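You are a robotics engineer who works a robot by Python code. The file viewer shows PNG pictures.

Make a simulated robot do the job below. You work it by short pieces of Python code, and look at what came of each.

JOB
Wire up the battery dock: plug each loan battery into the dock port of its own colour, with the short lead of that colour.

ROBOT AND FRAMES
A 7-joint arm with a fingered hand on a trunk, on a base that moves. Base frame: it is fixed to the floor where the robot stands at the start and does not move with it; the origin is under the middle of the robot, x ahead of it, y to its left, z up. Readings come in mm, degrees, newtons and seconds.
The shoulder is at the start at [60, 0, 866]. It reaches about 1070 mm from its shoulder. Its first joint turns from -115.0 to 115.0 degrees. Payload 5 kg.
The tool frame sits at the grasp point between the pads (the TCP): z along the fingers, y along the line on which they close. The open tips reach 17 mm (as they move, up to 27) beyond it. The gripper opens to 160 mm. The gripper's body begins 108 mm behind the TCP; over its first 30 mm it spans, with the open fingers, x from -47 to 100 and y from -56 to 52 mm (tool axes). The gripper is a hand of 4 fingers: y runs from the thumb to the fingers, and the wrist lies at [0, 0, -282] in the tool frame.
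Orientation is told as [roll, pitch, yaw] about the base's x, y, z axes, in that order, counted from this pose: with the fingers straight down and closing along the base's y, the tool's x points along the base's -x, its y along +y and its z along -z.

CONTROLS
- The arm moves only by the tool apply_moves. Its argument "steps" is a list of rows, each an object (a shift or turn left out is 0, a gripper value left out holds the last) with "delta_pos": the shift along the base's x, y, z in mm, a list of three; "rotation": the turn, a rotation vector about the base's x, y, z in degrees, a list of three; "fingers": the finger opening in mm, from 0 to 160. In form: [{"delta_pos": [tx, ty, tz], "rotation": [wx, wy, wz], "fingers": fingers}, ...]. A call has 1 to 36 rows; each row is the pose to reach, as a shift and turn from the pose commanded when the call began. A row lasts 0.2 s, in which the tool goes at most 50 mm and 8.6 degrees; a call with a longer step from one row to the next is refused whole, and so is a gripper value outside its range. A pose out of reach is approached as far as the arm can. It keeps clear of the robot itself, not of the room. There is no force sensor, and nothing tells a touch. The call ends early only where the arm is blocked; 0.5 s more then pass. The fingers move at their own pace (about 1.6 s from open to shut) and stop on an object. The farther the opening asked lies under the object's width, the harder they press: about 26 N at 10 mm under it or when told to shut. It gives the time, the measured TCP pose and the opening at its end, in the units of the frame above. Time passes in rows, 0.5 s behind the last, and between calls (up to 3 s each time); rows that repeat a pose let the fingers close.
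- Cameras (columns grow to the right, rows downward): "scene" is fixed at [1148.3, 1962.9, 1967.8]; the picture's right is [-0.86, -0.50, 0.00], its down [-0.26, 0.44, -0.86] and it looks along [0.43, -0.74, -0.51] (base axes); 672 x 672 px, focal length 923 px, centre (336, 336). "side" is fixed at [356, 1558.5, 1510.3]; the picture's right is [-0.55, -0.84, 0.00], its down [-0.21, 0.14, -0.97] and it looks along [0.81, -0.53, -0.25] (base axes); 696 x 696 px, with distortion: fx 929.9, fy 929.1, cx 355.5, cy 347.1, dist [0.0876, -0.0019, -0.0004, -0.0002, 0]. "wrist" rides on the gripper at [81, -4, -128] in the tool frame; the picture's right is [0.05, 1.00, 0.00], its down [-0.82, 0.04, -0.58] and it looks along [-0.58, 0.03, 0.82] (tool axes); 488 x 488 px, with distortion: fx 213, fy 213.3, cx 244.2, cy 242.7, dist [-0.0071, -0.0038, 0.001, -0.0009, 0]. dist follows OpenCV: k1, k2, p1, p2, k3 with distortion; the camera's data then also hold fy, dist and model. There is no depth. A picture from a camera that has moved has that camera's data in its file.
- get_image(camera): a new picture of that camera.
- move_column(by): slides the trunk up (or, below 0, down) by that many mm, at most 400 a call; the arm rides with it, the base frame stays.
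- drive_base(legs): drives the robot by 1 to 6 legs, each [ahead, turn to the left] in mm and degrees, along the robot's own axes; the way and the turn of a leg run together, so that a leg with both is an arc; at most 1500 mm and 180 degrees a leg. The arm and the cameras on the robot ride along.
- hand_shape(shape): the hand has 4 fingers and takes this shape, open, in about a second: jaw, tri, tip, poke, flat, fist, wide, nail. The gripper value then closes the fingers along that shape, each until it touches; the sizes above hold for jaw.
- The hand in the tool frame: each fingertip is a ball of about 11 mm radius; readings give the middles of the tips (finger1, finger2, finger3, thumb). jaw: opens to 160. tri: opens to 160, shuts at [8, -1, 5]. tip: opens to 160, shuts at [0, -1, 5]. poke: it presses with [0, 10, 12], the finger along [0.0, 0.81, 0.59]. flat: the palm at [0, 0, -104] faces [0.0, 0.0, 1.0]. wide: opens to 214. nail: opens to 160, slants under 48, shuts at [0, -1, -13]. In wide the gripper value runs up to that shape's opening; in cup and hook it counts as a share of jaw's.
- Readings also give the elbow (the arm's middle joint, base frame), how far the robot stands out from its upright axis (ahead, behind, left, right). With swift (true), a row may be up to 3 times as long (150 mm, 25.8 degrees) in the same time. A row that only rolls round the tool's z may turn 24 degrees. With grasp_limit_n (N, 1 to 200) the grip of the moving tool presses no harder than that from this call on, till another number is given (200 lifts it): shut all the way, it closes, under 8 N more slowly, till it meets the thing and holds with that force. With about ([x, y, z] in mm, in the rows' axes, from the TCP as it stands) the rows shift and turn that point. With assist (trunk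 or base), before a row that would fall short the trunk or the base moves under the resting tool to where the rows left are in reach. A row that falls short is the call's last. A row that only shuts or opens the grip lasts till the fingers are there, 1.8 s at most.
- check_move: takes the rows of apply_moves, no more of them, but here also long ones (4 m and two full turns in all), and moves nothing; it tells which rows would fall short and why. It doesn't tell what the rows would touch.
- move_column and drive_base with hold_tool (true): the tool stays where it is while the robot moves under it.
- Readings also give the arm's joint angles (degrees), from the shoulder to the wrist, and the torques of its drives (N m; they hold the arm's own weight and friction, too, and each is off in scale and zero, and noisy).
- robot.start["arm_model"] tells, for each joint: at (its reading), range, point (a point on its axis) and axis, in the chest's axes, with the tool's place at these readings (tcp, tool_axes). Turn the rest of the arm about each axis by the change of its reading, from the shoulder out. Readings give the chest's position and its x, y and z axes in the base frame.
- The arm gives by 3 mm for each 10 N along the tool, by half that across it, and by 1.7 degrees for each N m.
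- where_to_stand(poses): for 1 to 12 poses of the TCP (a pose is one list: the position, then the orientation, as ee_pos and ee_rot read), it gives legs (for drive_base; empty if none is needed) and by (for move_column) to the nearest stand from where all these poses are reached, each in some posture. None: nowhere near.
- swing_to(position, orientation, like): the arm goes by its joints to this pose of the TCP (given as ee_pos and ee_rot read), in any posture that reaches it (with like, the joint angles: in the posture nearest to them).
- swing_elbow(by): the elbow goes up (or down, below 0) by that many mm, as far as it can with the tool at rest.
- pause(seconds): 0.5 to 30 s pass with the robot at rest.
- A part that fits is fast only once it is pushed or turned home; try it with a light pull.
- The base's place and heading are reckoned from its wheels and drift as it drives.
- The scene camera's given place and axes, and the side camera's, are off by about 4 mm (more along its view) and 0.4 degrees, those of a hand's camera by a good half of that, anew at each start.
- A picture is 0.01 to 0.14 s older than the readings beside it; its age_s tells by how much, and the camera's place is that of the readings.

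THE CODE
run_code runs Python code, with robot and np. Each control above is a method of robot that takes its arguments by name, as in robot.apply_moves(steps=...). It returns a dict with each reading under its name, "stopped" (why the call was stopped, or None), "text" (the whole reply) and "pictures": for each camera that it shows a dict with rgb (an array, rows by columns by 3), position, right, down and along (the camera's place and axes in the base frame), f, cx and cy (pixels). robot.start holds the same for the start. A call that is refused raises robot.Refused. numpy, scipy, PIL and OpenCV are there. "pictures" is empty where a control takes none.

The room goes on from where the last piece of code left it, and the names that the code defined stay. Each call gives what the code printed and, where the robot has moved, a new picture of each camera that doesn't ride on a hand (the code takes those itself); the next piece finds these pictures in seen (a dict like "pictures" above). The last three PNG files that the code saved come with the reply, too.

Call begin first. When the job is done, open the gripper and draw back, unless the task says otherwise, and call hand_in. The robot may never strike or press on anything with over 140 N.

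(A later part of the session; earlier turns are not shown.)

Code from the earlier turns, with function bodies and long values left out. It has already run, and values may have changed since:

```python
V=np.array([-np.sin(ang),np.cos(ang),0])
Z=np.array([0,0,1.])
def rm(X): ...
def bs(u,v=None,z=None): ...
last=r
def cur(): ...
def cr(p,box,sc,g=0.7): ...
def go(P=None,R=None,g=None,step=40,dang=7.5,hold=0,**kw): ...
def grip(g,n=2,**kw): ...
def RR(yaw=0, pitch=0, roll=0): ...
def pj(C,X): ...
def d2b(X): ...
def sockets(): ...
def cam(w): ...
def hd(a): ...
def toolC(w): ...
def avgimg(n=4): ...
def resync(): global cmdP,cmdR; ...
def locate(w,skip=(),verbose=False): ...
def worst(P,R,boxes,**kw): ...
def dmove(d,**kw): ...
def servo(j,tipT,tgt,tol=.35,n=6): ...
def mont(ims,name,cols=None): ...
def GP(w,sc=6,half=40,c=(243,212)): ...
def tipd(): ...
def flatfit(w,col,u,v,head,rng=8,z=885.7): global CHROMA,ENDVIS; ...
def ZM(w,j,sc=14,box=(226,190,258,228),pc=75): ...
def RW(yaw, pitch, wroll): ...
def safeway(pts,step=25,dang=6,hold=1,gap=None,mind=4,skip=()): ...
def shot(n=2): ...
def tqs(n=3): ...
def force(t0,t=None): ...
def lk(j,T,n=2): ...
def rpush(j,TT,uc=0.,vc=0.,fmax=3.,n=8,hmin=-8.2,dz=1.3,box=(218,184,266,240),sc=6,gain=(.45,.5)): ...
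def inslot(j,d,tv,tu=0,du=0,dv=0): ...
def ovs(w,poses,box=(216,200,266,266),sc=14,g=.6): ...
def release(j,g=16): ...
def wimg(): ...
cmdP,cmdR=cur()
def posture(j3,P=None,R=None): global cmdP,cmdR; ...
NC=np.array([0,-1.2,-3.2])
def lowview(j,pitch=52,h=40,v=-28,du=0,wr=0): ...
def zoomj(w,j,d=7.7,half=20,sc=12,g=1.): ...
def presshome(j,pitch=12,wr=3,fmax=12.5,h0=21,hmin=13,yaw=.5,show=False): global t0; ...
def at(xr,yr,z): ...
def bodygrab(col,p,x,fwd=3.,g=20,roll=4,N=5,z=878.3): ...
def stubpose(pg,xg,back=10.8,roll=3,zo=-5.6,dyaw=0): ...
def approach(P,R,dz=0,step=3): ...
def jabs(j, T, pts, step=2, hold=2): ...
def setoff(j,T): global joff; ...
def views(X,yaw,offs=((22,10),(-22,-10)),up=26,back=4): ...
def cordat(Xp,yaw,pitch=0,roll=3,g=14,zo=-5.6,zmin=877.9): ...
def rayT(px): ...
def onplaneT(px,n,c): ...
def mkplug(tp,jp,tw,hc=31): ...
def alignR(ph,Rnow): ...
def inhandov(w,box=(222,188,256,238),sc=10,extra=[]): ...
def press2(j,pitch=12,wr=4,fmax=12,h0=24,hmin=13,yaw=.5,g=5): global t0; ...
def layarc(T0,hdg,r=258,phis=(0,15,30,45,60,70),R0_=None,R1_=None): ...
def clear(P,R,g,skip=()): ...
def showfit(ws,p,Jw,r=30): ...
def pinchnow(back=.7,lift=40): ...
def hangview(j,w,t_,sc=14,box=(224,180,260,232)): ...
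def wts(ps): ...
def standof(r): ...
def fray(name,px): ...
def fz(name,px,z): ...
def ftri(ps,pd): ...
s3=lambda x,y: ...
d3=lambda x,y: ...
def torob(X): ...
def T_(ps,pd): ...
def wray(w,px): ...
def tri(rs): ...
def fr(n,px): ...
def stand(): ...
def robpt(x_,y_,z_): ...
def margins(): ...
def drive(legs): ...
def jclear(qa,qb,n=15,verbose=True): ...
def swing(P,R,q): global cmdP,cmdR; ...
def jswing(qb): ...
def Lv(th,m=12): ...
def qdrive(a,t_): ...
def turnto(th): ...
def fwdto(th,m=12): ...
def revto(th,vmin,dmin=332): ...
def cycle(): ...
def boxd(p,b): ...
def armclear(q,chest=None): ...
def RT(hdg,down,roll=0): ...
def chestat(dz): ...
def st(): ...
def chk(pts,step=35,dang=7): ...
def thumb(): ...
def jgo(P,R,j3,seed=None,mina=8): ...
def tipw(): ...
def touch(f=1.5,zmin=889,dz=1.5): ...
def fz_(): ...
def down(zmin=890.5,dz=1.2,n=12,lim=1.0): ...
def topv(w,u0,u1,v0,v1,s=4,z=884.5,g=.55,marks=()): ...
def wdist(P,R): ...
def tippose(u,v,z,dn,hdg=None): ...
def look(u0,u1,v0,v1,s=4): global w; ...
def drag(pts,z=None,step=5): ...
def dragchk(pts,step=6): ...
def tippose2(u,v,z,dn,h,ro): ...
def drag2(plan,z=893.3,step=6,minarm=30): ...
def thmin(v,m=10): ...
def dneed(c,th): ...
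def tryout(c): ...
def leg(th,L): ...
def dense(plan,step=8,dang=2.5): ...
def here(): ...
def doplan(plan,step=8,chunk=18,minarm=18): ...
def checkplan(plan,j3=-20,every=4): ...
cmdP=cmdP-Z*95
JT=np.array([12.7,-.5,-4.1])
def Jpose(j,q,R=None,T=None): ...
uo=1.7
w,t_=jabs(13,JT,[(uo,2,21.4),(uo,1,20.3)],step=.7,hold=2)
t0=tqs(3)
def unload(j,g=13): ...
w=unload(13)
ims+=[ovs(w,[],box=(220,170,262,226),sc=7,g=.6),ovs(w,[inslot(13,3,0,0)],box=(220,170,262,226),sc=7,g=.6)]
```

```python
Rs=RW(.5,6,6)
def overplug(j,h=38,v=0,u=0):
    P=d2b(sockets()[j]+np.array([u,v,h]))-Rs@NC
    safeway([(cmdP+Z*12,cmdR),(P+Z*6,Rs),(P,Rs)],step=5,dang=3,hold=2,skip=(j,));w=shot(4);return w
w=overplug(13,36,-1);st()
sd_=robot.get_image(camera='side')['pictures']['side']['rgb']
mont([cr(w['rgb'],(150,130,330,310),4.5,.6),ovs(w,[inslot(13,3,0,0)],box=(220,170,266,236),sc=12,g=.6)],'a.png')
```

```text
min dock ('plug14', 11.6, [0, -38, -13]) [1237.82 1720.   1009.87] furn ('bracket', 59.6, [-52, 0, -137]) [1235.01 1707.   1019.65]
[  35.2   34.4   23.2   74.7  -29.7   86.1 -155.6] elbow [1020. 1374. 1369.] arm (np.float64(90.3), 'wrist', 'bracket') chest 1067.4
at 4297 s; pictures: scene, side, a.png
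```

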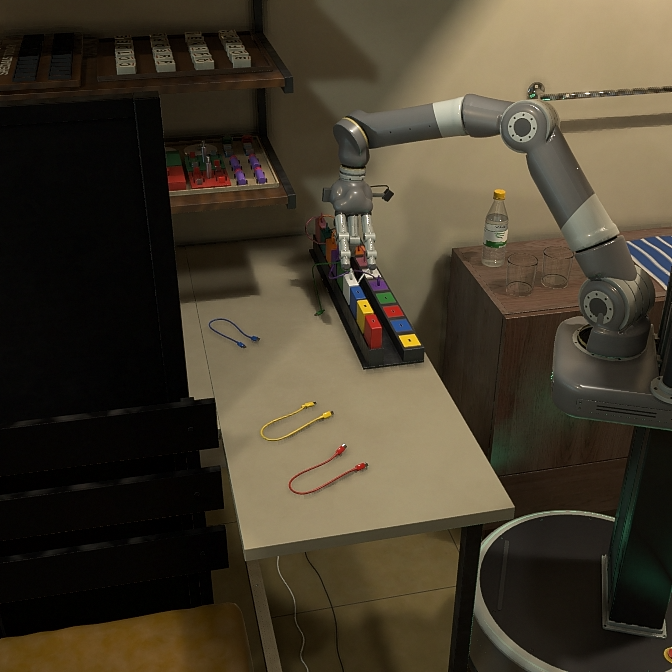

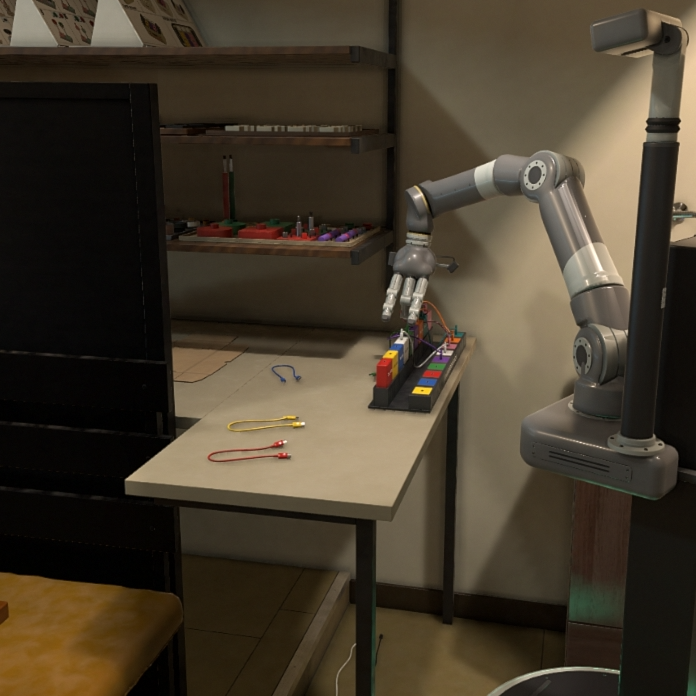

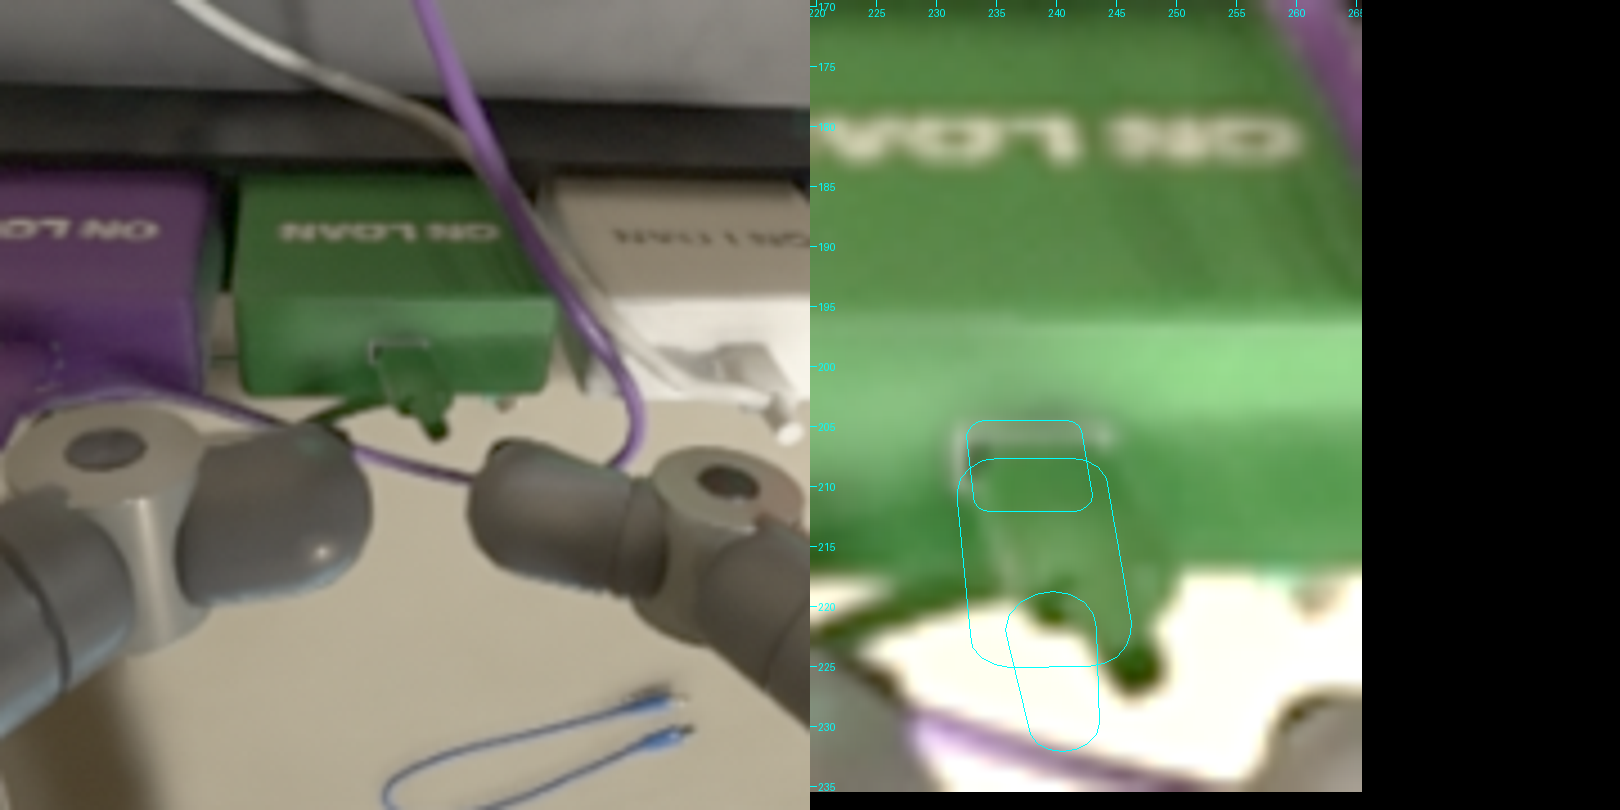

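```python
grip(15,3)
w,t_=servo(13,NC,(-2.2,-2.8,28),tol=.6,n=3);print(t_)
w,t_=servo(13,NC,(-2.2,-2.8,19.2),tol=.5,n=4);print(t_);ims=[ZM(w,13,8,(216,184,272,250))]
t0=tqs(3);grip(0,5,grasp_limit_n=8);w,t_=lk(13,NC,3);print(t_,force(t0),tipd());ims.append(ZM(w,13,8,(216,184,272,250)))
for k in range(2):
    dmove([(0.3-t_[0])*.6,(0-t_[1])*.6,-.3]);w,t_=lk(13,NC,3);print(t_,force(t0),tipd());ims.append(ZM(w,13,8,(216,184,272,250)))
mont(ims,'a.png')
```

```text
[-1.98 -2.76 27.59]
[-2.25 -2.47 19.45]
[-2.05 -2.42 19.3 ] [-0.47 -0.    0.37] 26.9
[-1.84 -1.5  19.42] [ 0.08  1.   -0.53] 26.9
[-0.65 -0.13 19.65] [-0.46  0.2  -0.21] 27.1
at 4305 s; pictures: scene, side, a.png
```

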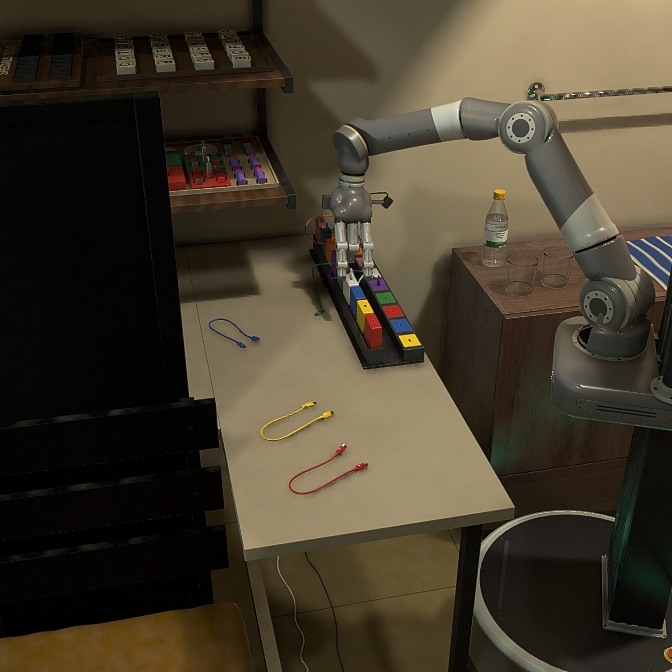

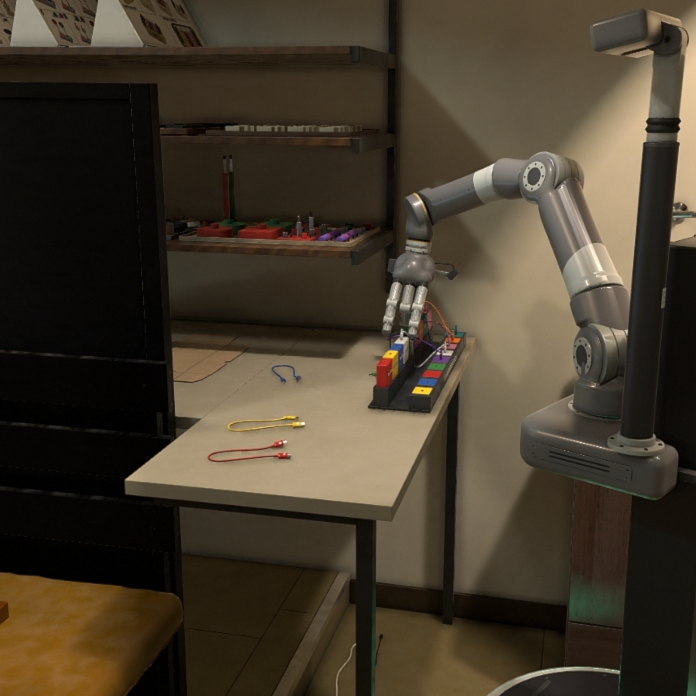

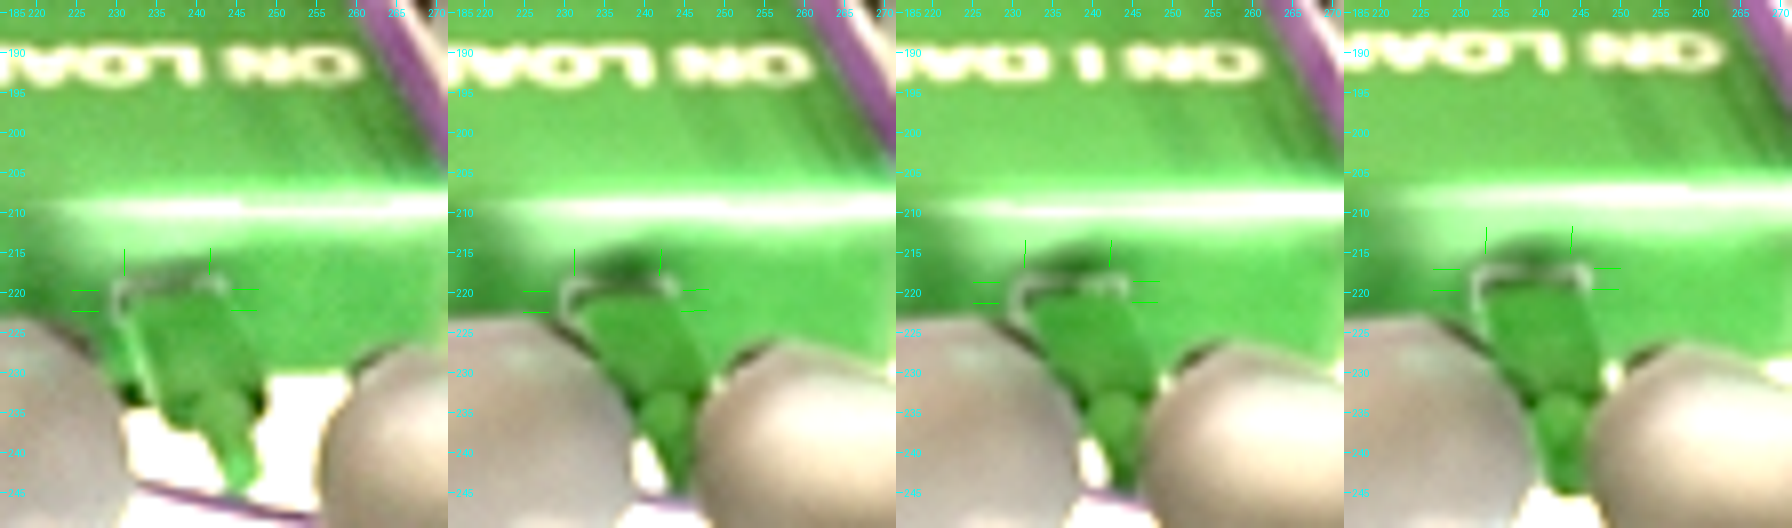

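```python
ims=rpush(13,NC,.6,.3,fmax=13,hmin=13,n=12,box=(222,200,262,250),sc=6);mont(ims,'a.png')
```

```text
[ 0.24 -0.41 19.16] [ 0.16  0.53 -2.8 ] 27.1
[ 0.27 -0.61 18.92] [ 0.26  1.18 -4.78] 27.1
[ 0.57  0.28 18.65] [ 0.45  1.25 -5.65] 27.1
[ 0.86  0.36 18.08] [ 0.05  0.66 -7.88] 27.1
[ 1.22  0.42 17.21] [ 0.24  0.81 -7.36] 27.0
[ 0.42 -0.03 15.36] [ 0.11  0.52 -8.11] 26.700000000000003
[ 0.63 -0.08 13.02] [-0.1   0.45 -5.37] 26.200000000000003
[ 1.    0.68 10.95] [-0.37 -0.29 -4.81] 26.200000000000003
at 4310 s; pictures: scene, side, a.png
```

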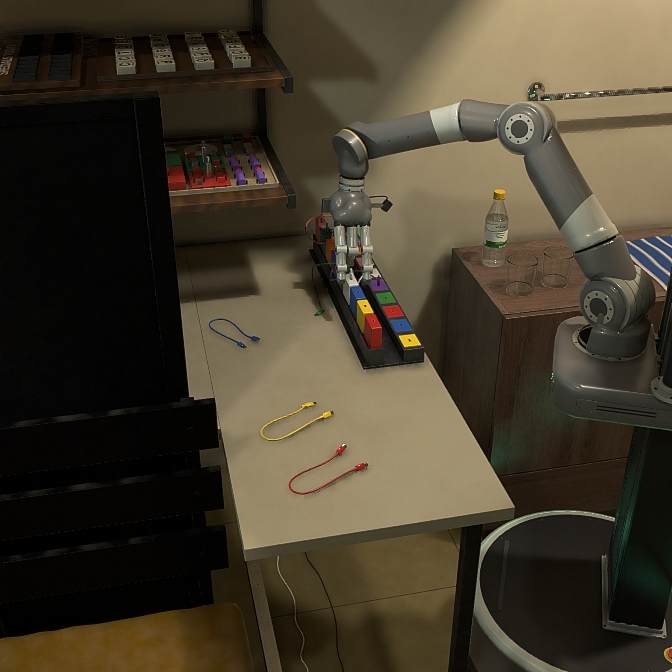

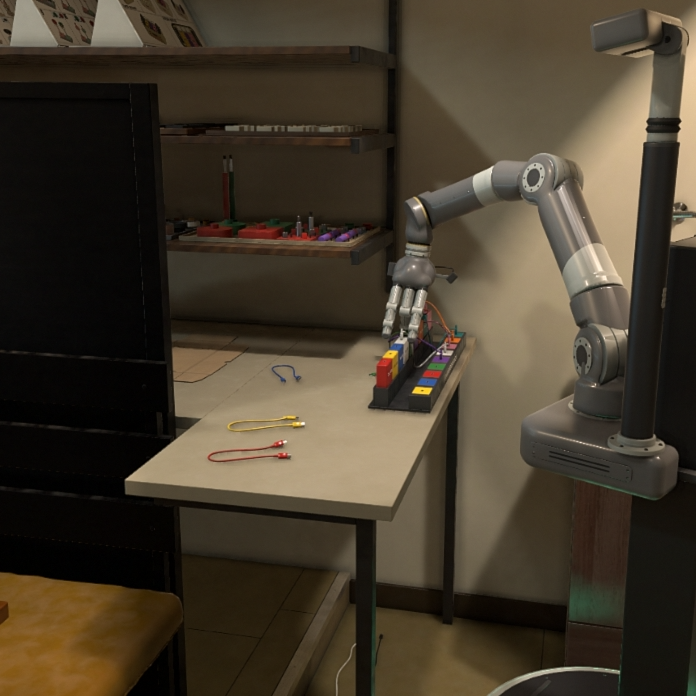

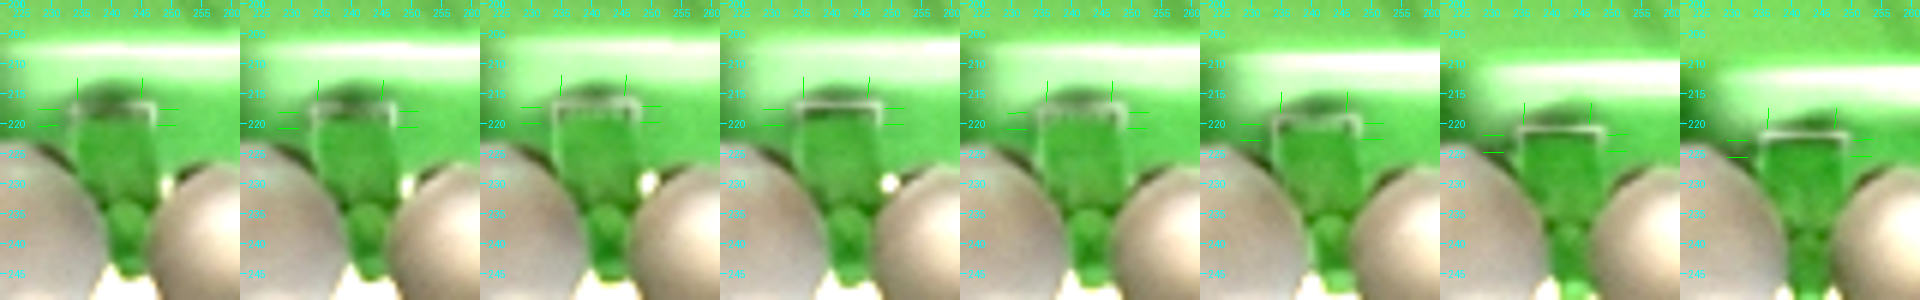

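```python
dmove([0,0,1.5]);grip(13,4,grasp_limit_n=200);dmove([0,0,8])
w,t_=servo(13,NC,(.4,0,19.6),tol=.5,n=4);print(t_);w=shot(3);i0=[ovs(w,[inslot(13,3,0,0)],box=(222,200,262,250),sc=6,g=.6)]
t0=tqs(3);grip(0,5,grasp_limit_n=14);w,t_=lk(13,NC,3);print(t_,force(t0),tipd());i0.append(ZM(w,13,6,(222,200,262,250)))
ims=rpush(13,NC,.6,.3,fmax=13,hmin=14,n=12,box=(222,200,262,250),sc=6);mont(i0+ims,'a.png')
```

```text
[ 0.06  0.25 19.57]
[-0.19  0.59 19.43] [-1.28  0.14  1.61] 26.0
[ 0.23  0.58 19.14] [-1.47  0.11 -0.83] 26.0
[ 0.19 -0.17 18.96] [-1.48 -0.62 -3.11] 26.0
[ 0.35  0.01 18.8 ] [-1.01 -0.58 -5.09] 26.0
[ 0.58  0.1  18.56] [-0.99 -0.79 -6.  ] 28.1
[ 1.08  0.22 17.7 ] [-0.97 -0.21 -6.86] 27.0
[ 0.59  0.44 15.51] [-1.17  0.54 -7.05] 27.0
[ 0.71  0.42 14.95] [-0.35  0.61 -8.24] 27.0
[ 0.48  0.34 14.94] [-1.6  0.4 -8.1] 27.0
[ 0.64  0.39 14.62] [  0.02   0.59 -10.5 ] 27.0
STOP None err [-0.21 -1.1   8.3 ] 0.6176455362958045 [35.2, 35.4, 23.2, 76.6, -28.7, 82.2, -154.1]
[ 0.64  0.48 13.93] [  0.29   0.35 -12.7 ] 26.8
at 4323 s; pictures: scene, side, a.png
```

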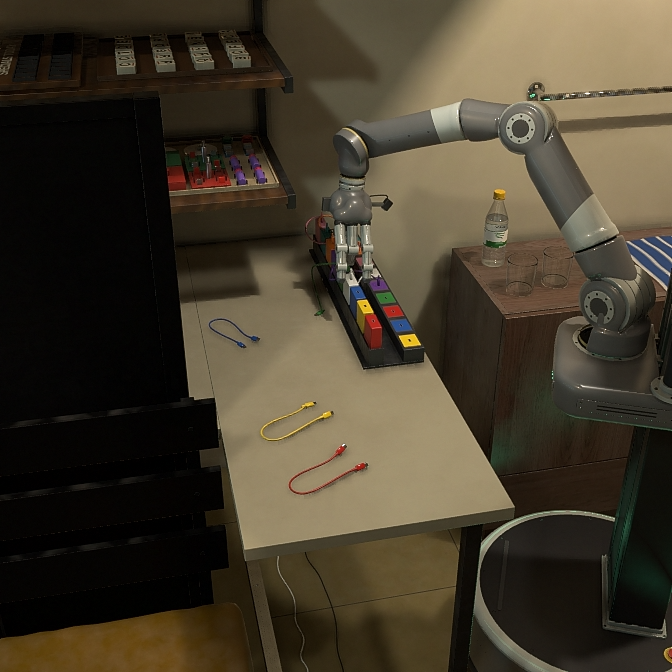

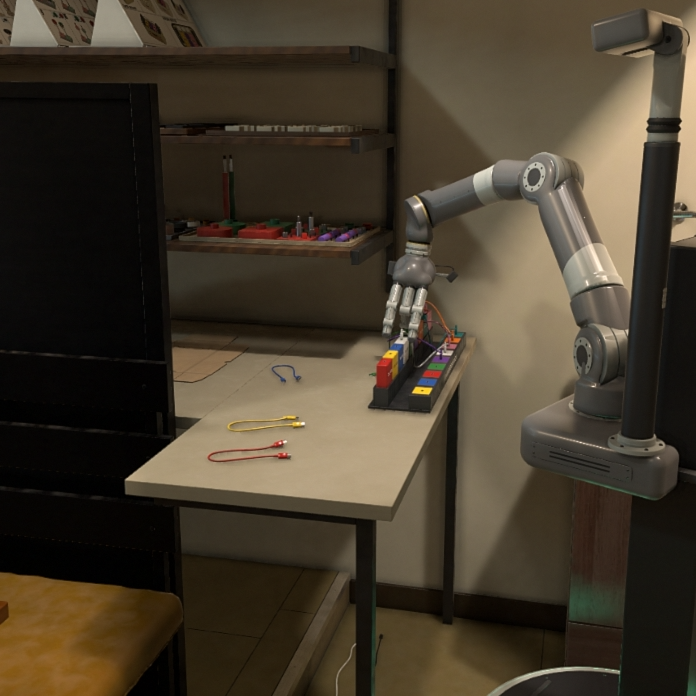

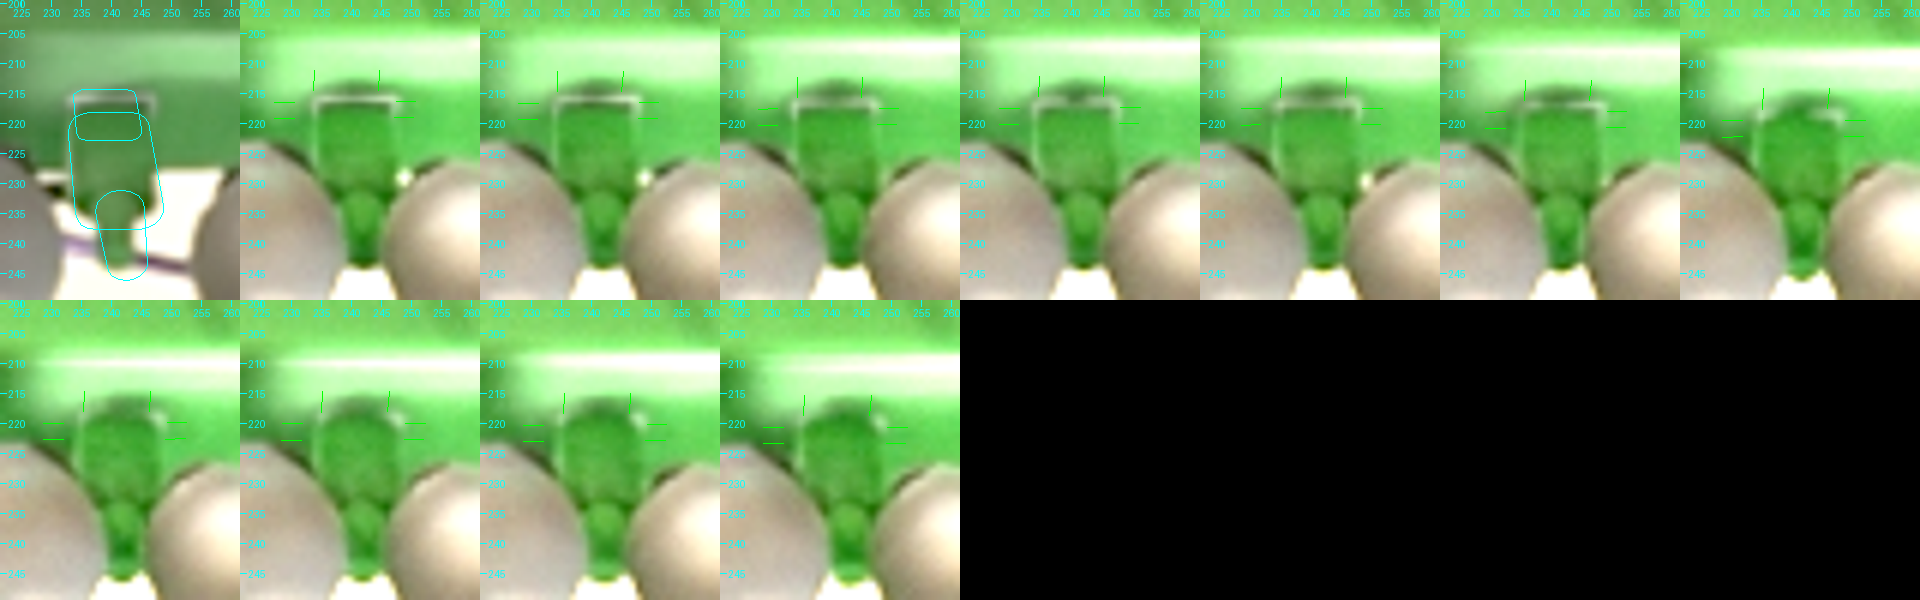

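```python
i0=release(13)
w=lowview(13);mont([i0]+zoomj(w,13,g=.7),'a.png');st()
```

```text
left [-0.01  0.77 -0.96]
min dock ('plug13', 22.9, [0, -20, -14]) [1235.9  1686.32 1012.63] furn ('bracket', 80.5, [-52, 0, -137]) [1235.9  1686.32 1012.63]
[  94.    41.3   73.8  113.1    5.3   27.9 -169.2] elbow [1061. 1142. 1355.] arm (np.float64(75.8), 'wrist', 'cords') chest 1070.0
at 4333 s; pictures: scene, side, a.png
```

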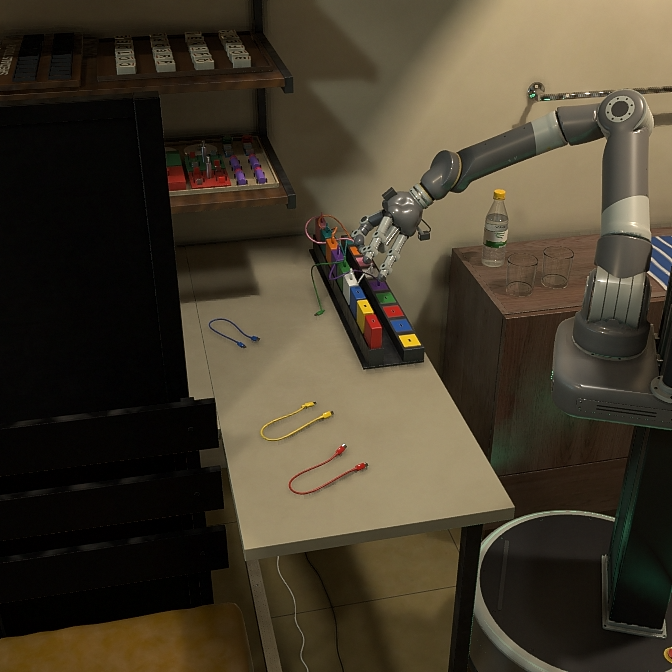

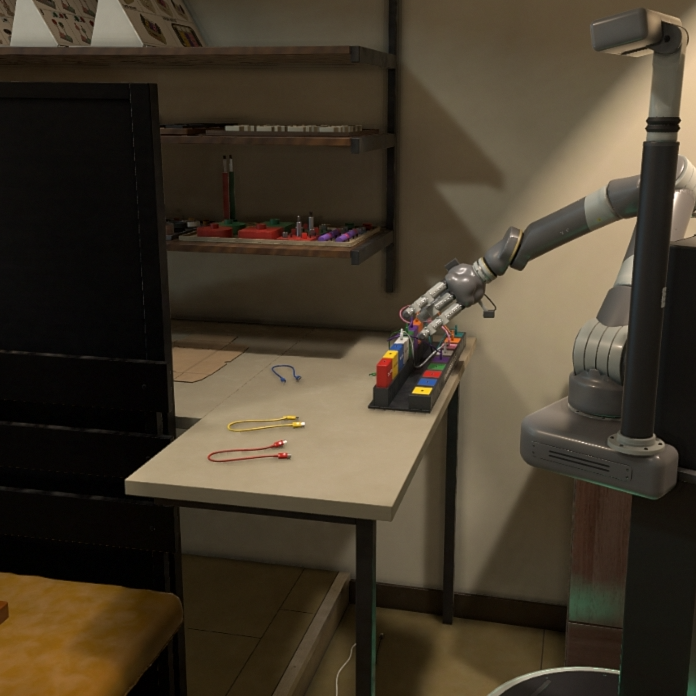

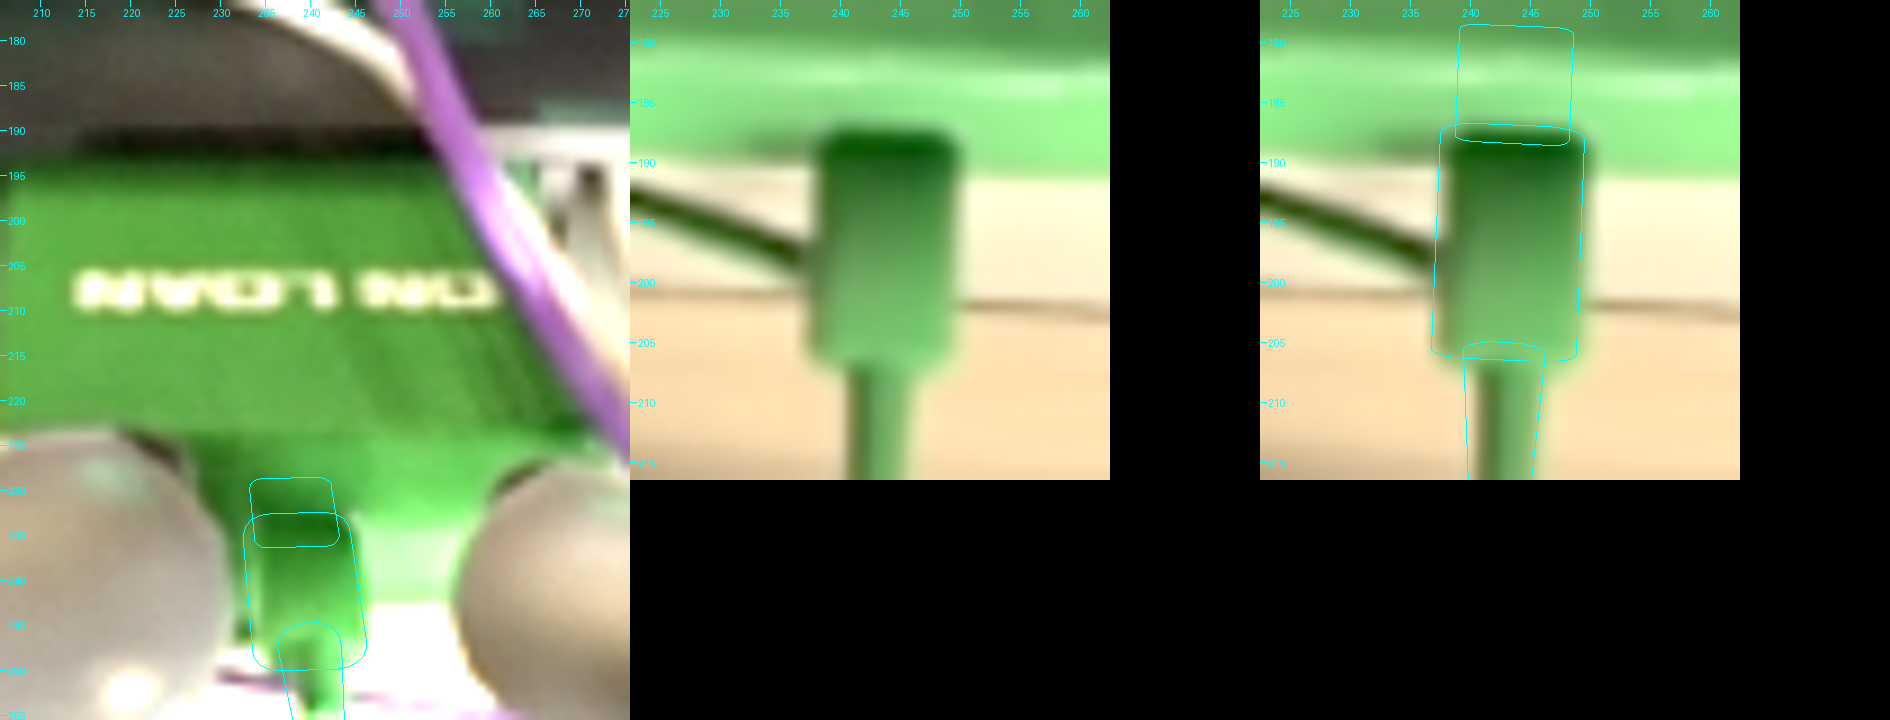

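```python
safeway([(cmdP+Z*40-V*5,cmdR),(bs(1150,1690,1085),RR(.5,20,3)),(bs(1090,1780,1070),RR(-10,5,3))],step=15,dang=4,hold=1);st()
posture(10);resync()
safeway([(bs(1120,1850,1000),RR(-20,0,5))],step=15,hold=2)
w=avgimg(3);locate(w)
mont([topv(w,1090,1320,1710,1900,s=4.2,g=.7),cr(w['rgb'],(40,40,300,300),3.4,.7)],'a.png')
```

```text
min dock ('plug13', 45.6, [0, -26, -2]) [1236.77 1678.01 1034.02] furn ('bracket', 70.9, [-20, -26, -125]) [1097.5  1768.75 1071.88]
[  36.2   31.7   48.8   79.3  -46.7   88.9 -119.8] elbow [ 995. 1373. 1386.] arm (np.float64(88.6), 'wrist', 'bracket') chest 1070.0
like [  11.   25.   10.   79.  -25.   86. -133.] 0.0 elbow [ 924. 1404. 1405.]
None [11.6, 25.1, 11.0, 78.9, -25.4, 86.2, -132.6] [-0.78  0.11  0.4 ]
min dock ('bats', 90.3, [0, -39, -13]) [1102.57 1810.14 1039.66] furn ('shelf1', 18.2, [0, 0, -290]) [1120. 1850. 1000.]
at 4341 s; pictures: scene, side, a.png
```

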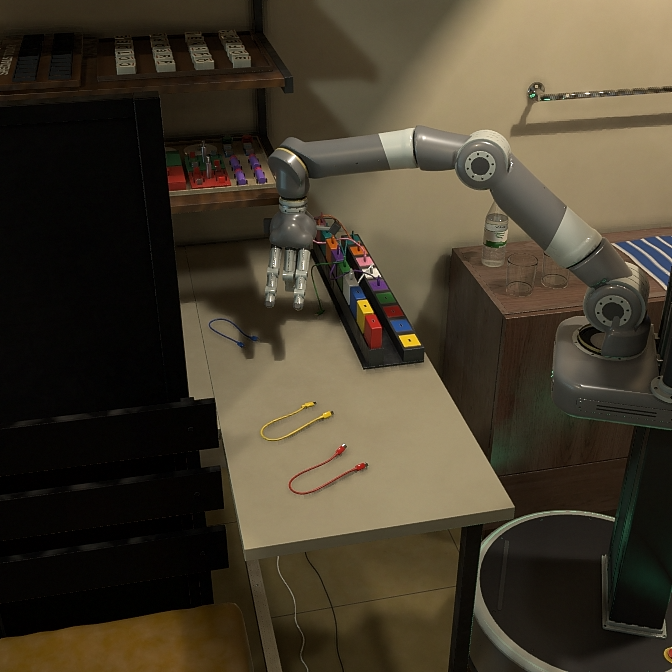

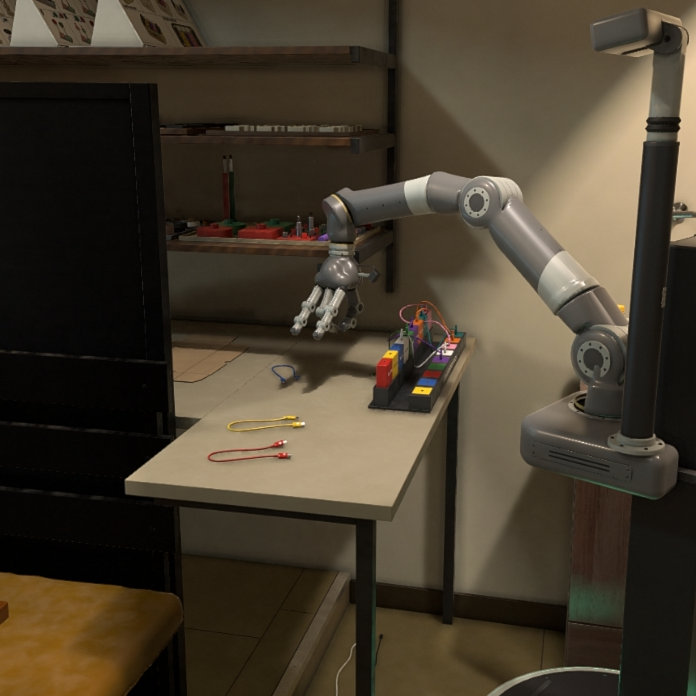

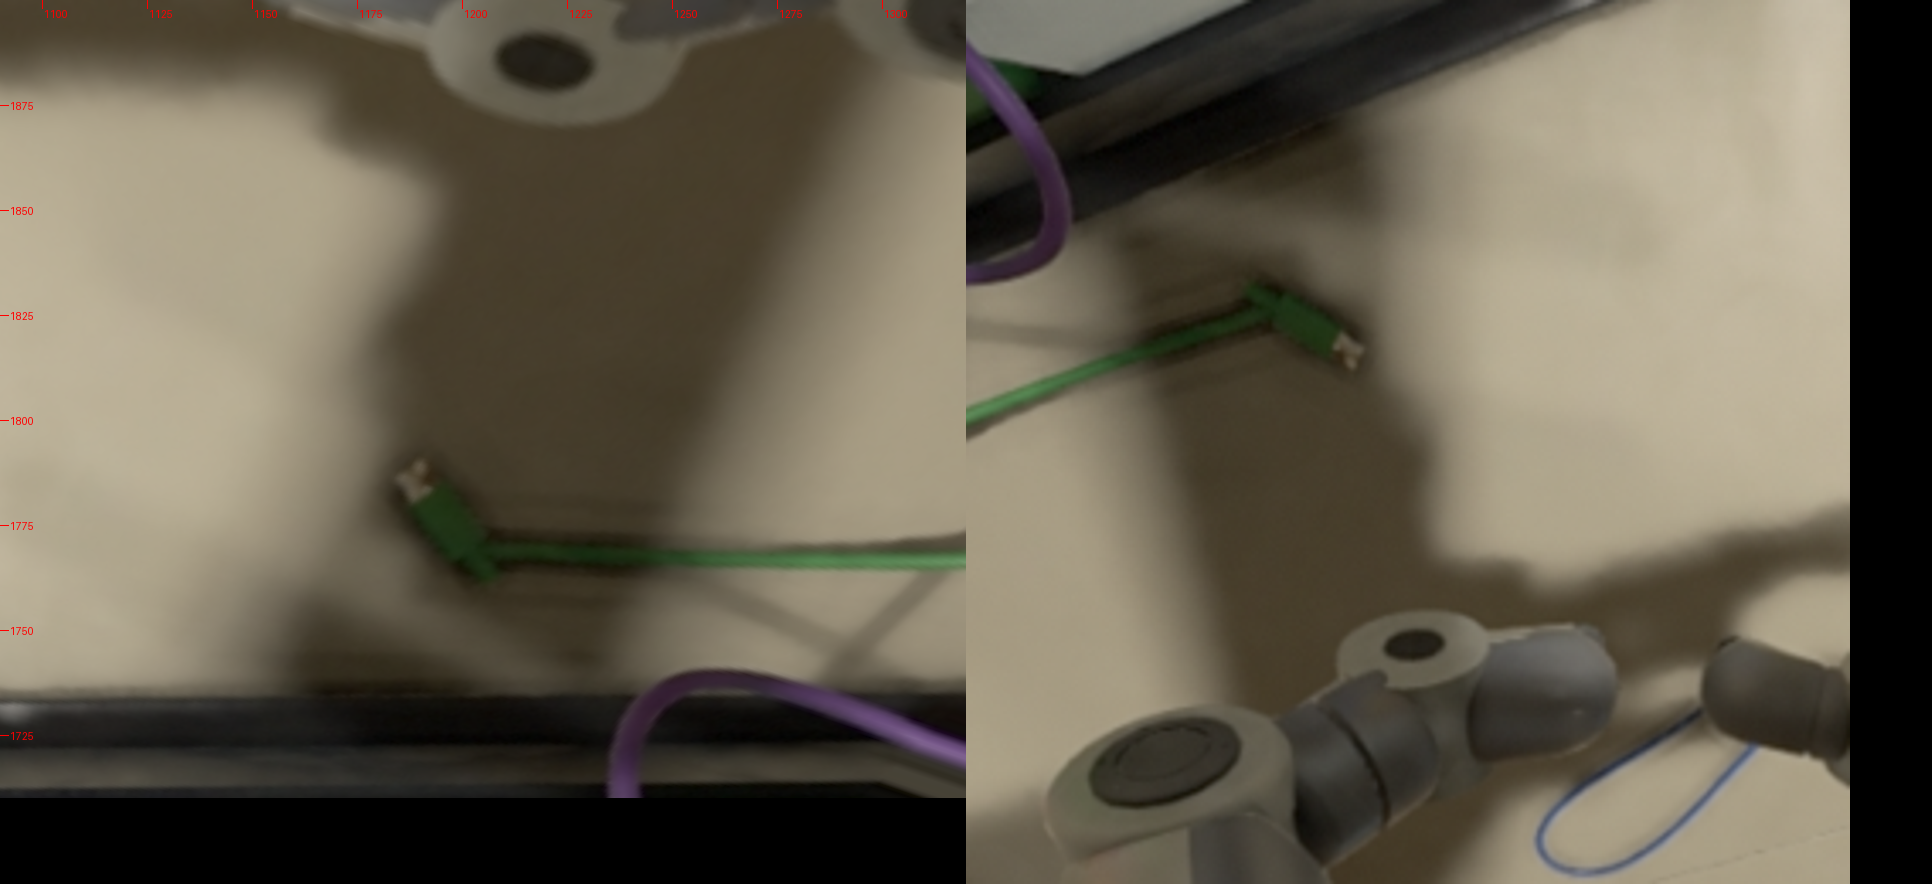

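```python
XB={'ploop':((1185,1715,965),(1300,1762,1000))}
M=bs(1196,1777.5,885.7);res=[]
q0=np.array(last['joint angles'])
for yaw in (-160,-150,-142,-130,-120):
  for pitch in (-30,-22,-15,-8):
    for roll in (-15,-8,0,6):
        R=RR(yaw,pitch,roll);P=M-R@np.array([0,-1.2,-6.]);a,b=clear(P,R,18);c=worst(P,R,XB,gap=18,shape='nail')
        res.append((min(a[1],b[1],c[1]+5),yaw,pitch,roll,a[:2],b[:2],c[1],round(wdist(P,R))))
res.sort(key=lambda t:-t[0])
for r_ in res[:22]: print(r_)
```

```text
(-23.9, -150, -8, -15, ('bats', 2.2), ('bracket', -19.8), -28.9, 719)
(-24.0, -150, -8, -8, ('bats', -3.1), ('bracket', -3.3), -29.0, 688)
(-24.0, -142, -8, -8, ('bats', -1.8), ('bracket', -10.3), -29.0, 695)
(-24.0, -130, -8, -8, ('bats', -5.8), ('bracket', -21.5), -29.0, 704)
(-24.1, -160, -8, 6, ('bats', -13.6), ('bracket', 33.8), -29.1, 623)
(-24.1, -150, -8, 6, ('bats', -14.8), ('bracket', 32.6), -29.1, 626)
(-24.7, -160, -8, -15, ('bats', -0.6), ('bracket', -5.4), -29.7, 708)
(-26.2, -160, -8, 0, ('bats', -9.0), ('bracket', 18.4), -31.2, 647)
(-26.2, -150, -8, 0, ('bats', -9.6), ('bracket', 15.0), -31.2, 653)
(-26.2, -142, -8, 0, ('bats', -9.6), ('bracket', 11.9), -31.2, 658)
(-26.2, -130, -8, 0, ('bats', -9.9), ('bracket', 6.5), -31.2, 666)
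(-26.2, -120, -8, 0, ('bats', -15.2), ('bracket', 1.3), -31.2, 673)
(-29.200000000000003, -150, -15, -15, ('bats', -10.2), ('bracket', 8.0), -34.2, 708)
(-29.200000000000003, -142, -15, -15, ('bats', -6.9), ('bracket', -5.6), -34.2, 720)
(-29.200000000000003, -130, -15, -15, ('bats', -5.7), ('bracket', -27.1), -34.2, 735)
(-29.299999999999997, -142, -15, -8, ('bats', -12.7), ('bracket', 14.1), -34.3, 688)
(-29.299999999999997, -130, -15, -8, ('bats', -9.6), ('bracket', -0.8), -34.3, 703)
(-29.299999999999997, -120, -15, -8, ('bats', -13.2), ('bracket', -14.4), -34.3, 715)
(-29.4, -160, -15, 6, ('plug12', -24.4), ('bracket', 55.9), -34.4, 605)
(-29.4, -150, -15, 6, ('bats', -20.7), ('bracket', 53.3), -34.4, 614)
(-29.4, -142, -15, 6, ('bats', -20.7), ('bracket', 50.7), -34.4, 622)
(-29.4, -130, -15, 6, ('bats', -20.7), ('bracket', 45.6), -34.4, 637)
at 4341 s; pictures: none, as the robot has not moved
```

```python
res=[]
for yaw in (-170,-160,-150,-142,-130,-120):
  for pitch in (15,22,30,38):
    for roll in (-20,-12,-5,3):
        R=RR(yaw,pitch,roll);P=M-R@np.array([0,-1.2,-6.]);a,b=clear(P,R,18);c=worst(P,R,XB,gap=18,shape='nail')
        res.append((round(min(a[1],b[1],c[1]+5),1),yaw,pitch,roll,a[:2],b[:2],c[1],round(wdist(P,R))))
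res.sort(key=lambda t:-t[0])
for r_ in res[:25]: print(r_)
```

```text
(27.2, -160, 38, 3, ('holder', 27.2), ('shelf1', 50.2), 37.1, 761)
(26.6, -160, 30, 3, ('holder', 26.6), ('shelf1', 31.4), 22.5, 740)
(25.5, -170, 38, 3, ('holder', 33.9), ('shelf1', 25.5), 29.5, 782)
(24.2, -150, 38, -5, ('holder', 24.2), ('shelf1', 43.4), 34.5, 768)
(22.4, -142, 38, -12, ('holder', 22.4), ('shelf1', 39.7), 35.2, 777)
(20.7, -150, 38, 3, ('holder', 20.7), ('bracket', 73.4), 34.0, 737)
(20.4, -150, 38, -12, ('holder', 27.4), ('shelf1', 20.4), 37.3, 793)
(20.4, -142, 38, -20, ('holder', 26.4), ('shelf1', 20.4), 41.0, 807)
(20.2, -150, 30, 3, ('holder', 20.2), ('bracket', 47.8), 19.2, 720)
(19.4, -130, 38, -20, ('holder', 19.4), ('shelf1', 48.6), 38.0, 783)
(19.2, -150, 30, -5, ('holder', 23.1), ('shelf1', 19.2), 19.0, 751)
(19.2, -142, 38, -5, ('holder', 19.2), ('shelf1', 63.3), 32.1, 750)
(19.1, -160, 38, -5, ('holder', 30.7), ('shelf1', 19.1), 37.4, 788)
(18.2, -142, 30, -5, ('holder', 18.2), ('shelf1', 36.7), 16.6, 736)
(17.4, -130, 30, -20, ('holder', 17.9), ('shelf1', 17.4), 25.4, 776)
(15.9, -142, 38, 3, ('holder', 15.9), ('bracket', 83.7), 31.3, 716)
(15.5, -130, 38, -12, ('holder', 15.5), ('shelf1', 70.0), 31.7, 750)
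(14.4, -130, 30, -12, ('holder', 14.4), ('shelf1', 39.0), 17.0, 743)
(14.2, -120, 38, -20, ('holder', 14.2), ('shelf1', 74.5), 35.1, 759)
(13.0, -120, 30, -20, ('holder', 13.0), ('shelf1', 41.4), 22.8, 757)
(12.7, -142, 30, 3, ('holder', 12.7), ('bracket', 59.3), 16.6, 702)
(12.4, -160, 22, 3, ('holder', 25.9), ('bracket', 12.4), 7.5, 718)
(11.7, -142, 30, -12, ('holder', 21.0), ('shelf1', 11.7), 20.4, 765)
(11.1, -130, 38, -5, ('holder', 11.1), ('bracket', 83.3), 28.3, 719)
(9.6, -170, 30, 3, ('holder', 33.3), ('shelf1', 9.6), 21.3, 757)
at 4341 s; pictures: none, as the robot has not moved
```

```python
Rg=RR(-150,30,3);Cg=np.array([0,-1.2,-5.5]);Pg=M-Rg@Cg
pts=[(bs(1060,1850,1020),RR(-40,0,3)),(bs(1050,1850,1010),RR(-100,5,3)),(bs(1080,1850,980),RR(-150,20,3)),(bs(1140,1815,930),Rg),(Pg+Z*22+hd(120)*6,Rg)]
grip(18,3);chk(pts);safeway(pts,step=15,dang=7,hold=2);st()
w=avgimg(4);p,x=flatfit(w,'green',1197,1776,128);print(x)
c=np.round(pj(cam(w),p[0])).astype(int);mont([ovs(w,[p],box=(c[0]-30,c[1]-30,c[0]+30,c[1]+40),sc=10),cr(w['rgb'],(120,100,370,350),3,.6)],'a.png')
```

```text
26 True 
min dock ('holder', 25.7, [0, -40, -13]) [1195.64 1781.09  903.  ] furn ('shelf1', 32.6, [0, 0, -290]) [1108. 1850. 1004.]
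[-12.7  57.9 -25.6  55.8 -36.1  98.7   0.6] elbow [ 908. 1577. 1247.] arm (np.float64(42.6), 'wrist', 'cords') chest 1070.0
coarse 0.89 [1193.29 1780.82  885.7 ] 138.0
flat [1195.67 1778.43  127.75] 32.8
[1195.67 1778.43  127.75]
at 4349 s; pictures: scene, side, a.png
```

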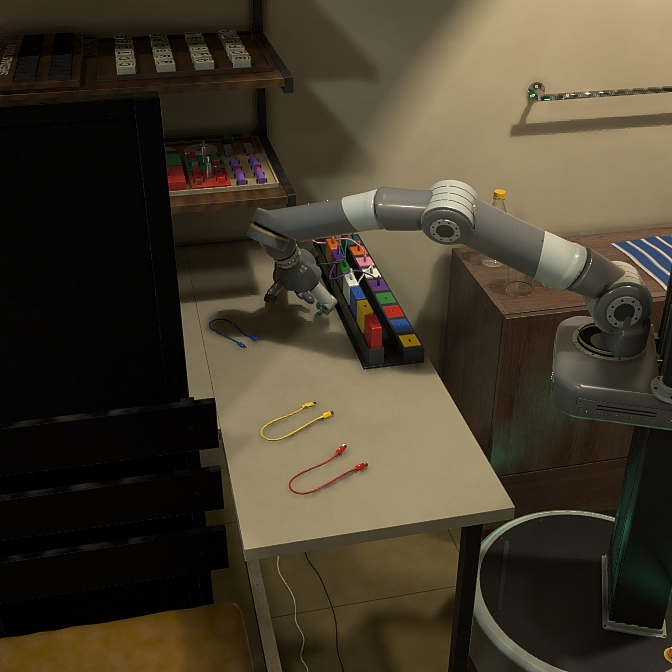

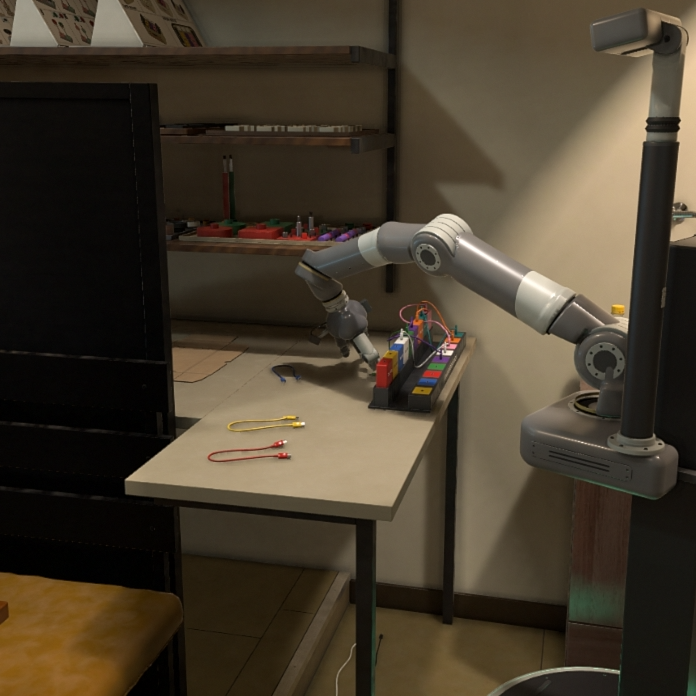

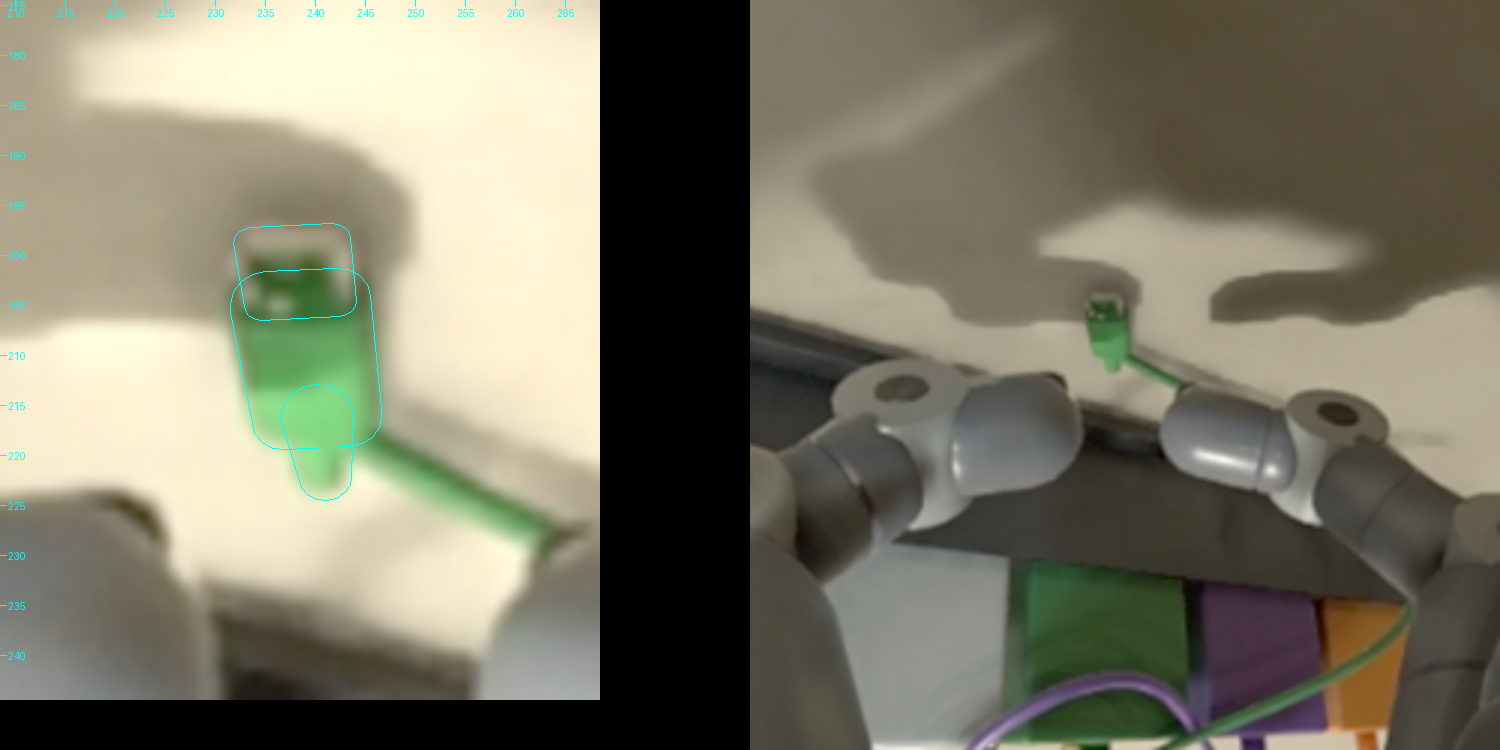

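```python
Rg=RR(-147,30,3);M=bs(x[0],x[1],885.7)+hd(128)*1.5;Pg=M-Rg@Cg
off=cmdP-toolC(w)[0];go(Pg+off+Z*9,Rg,step=4,hold=2);w=avgimg(2);e=Pg+Z*9-toolC(w)[0];print(rm(e));ims=[GP(w,4,50)]
t0=tqs(2);go(cmdP+e*.9-Z*8,step=2.5,hold=1);print(force(t0),rm(cur()[0]+cmdR@NC))
for k in range(3):
    if force(t0)[2]<-1.2:break
    go(cmdP-Z*.9,step=2,hold=1);print(force(t0),rm(cur()[0]+cmdR@NC))
ims.append(GP(wimg(),4,50));grip(4,4,grasp_limit_n=5);print(tipd());ims.append(GP(wimg(),4,50))
go(cmdP+Z*12+hd(130)*4,step=3,hold=1);print(tipd());ims.append(GP(wimg(),4,50));mont(ims,'a.png')
```

```text
[3.01 1.71 0.25]
[ 1.43  1.04 -4.36] [1197.31 1778.85  886.52]
26.700000000000003
26.700000000000003
at 4356 s; pictures: scene, side, a.png
```

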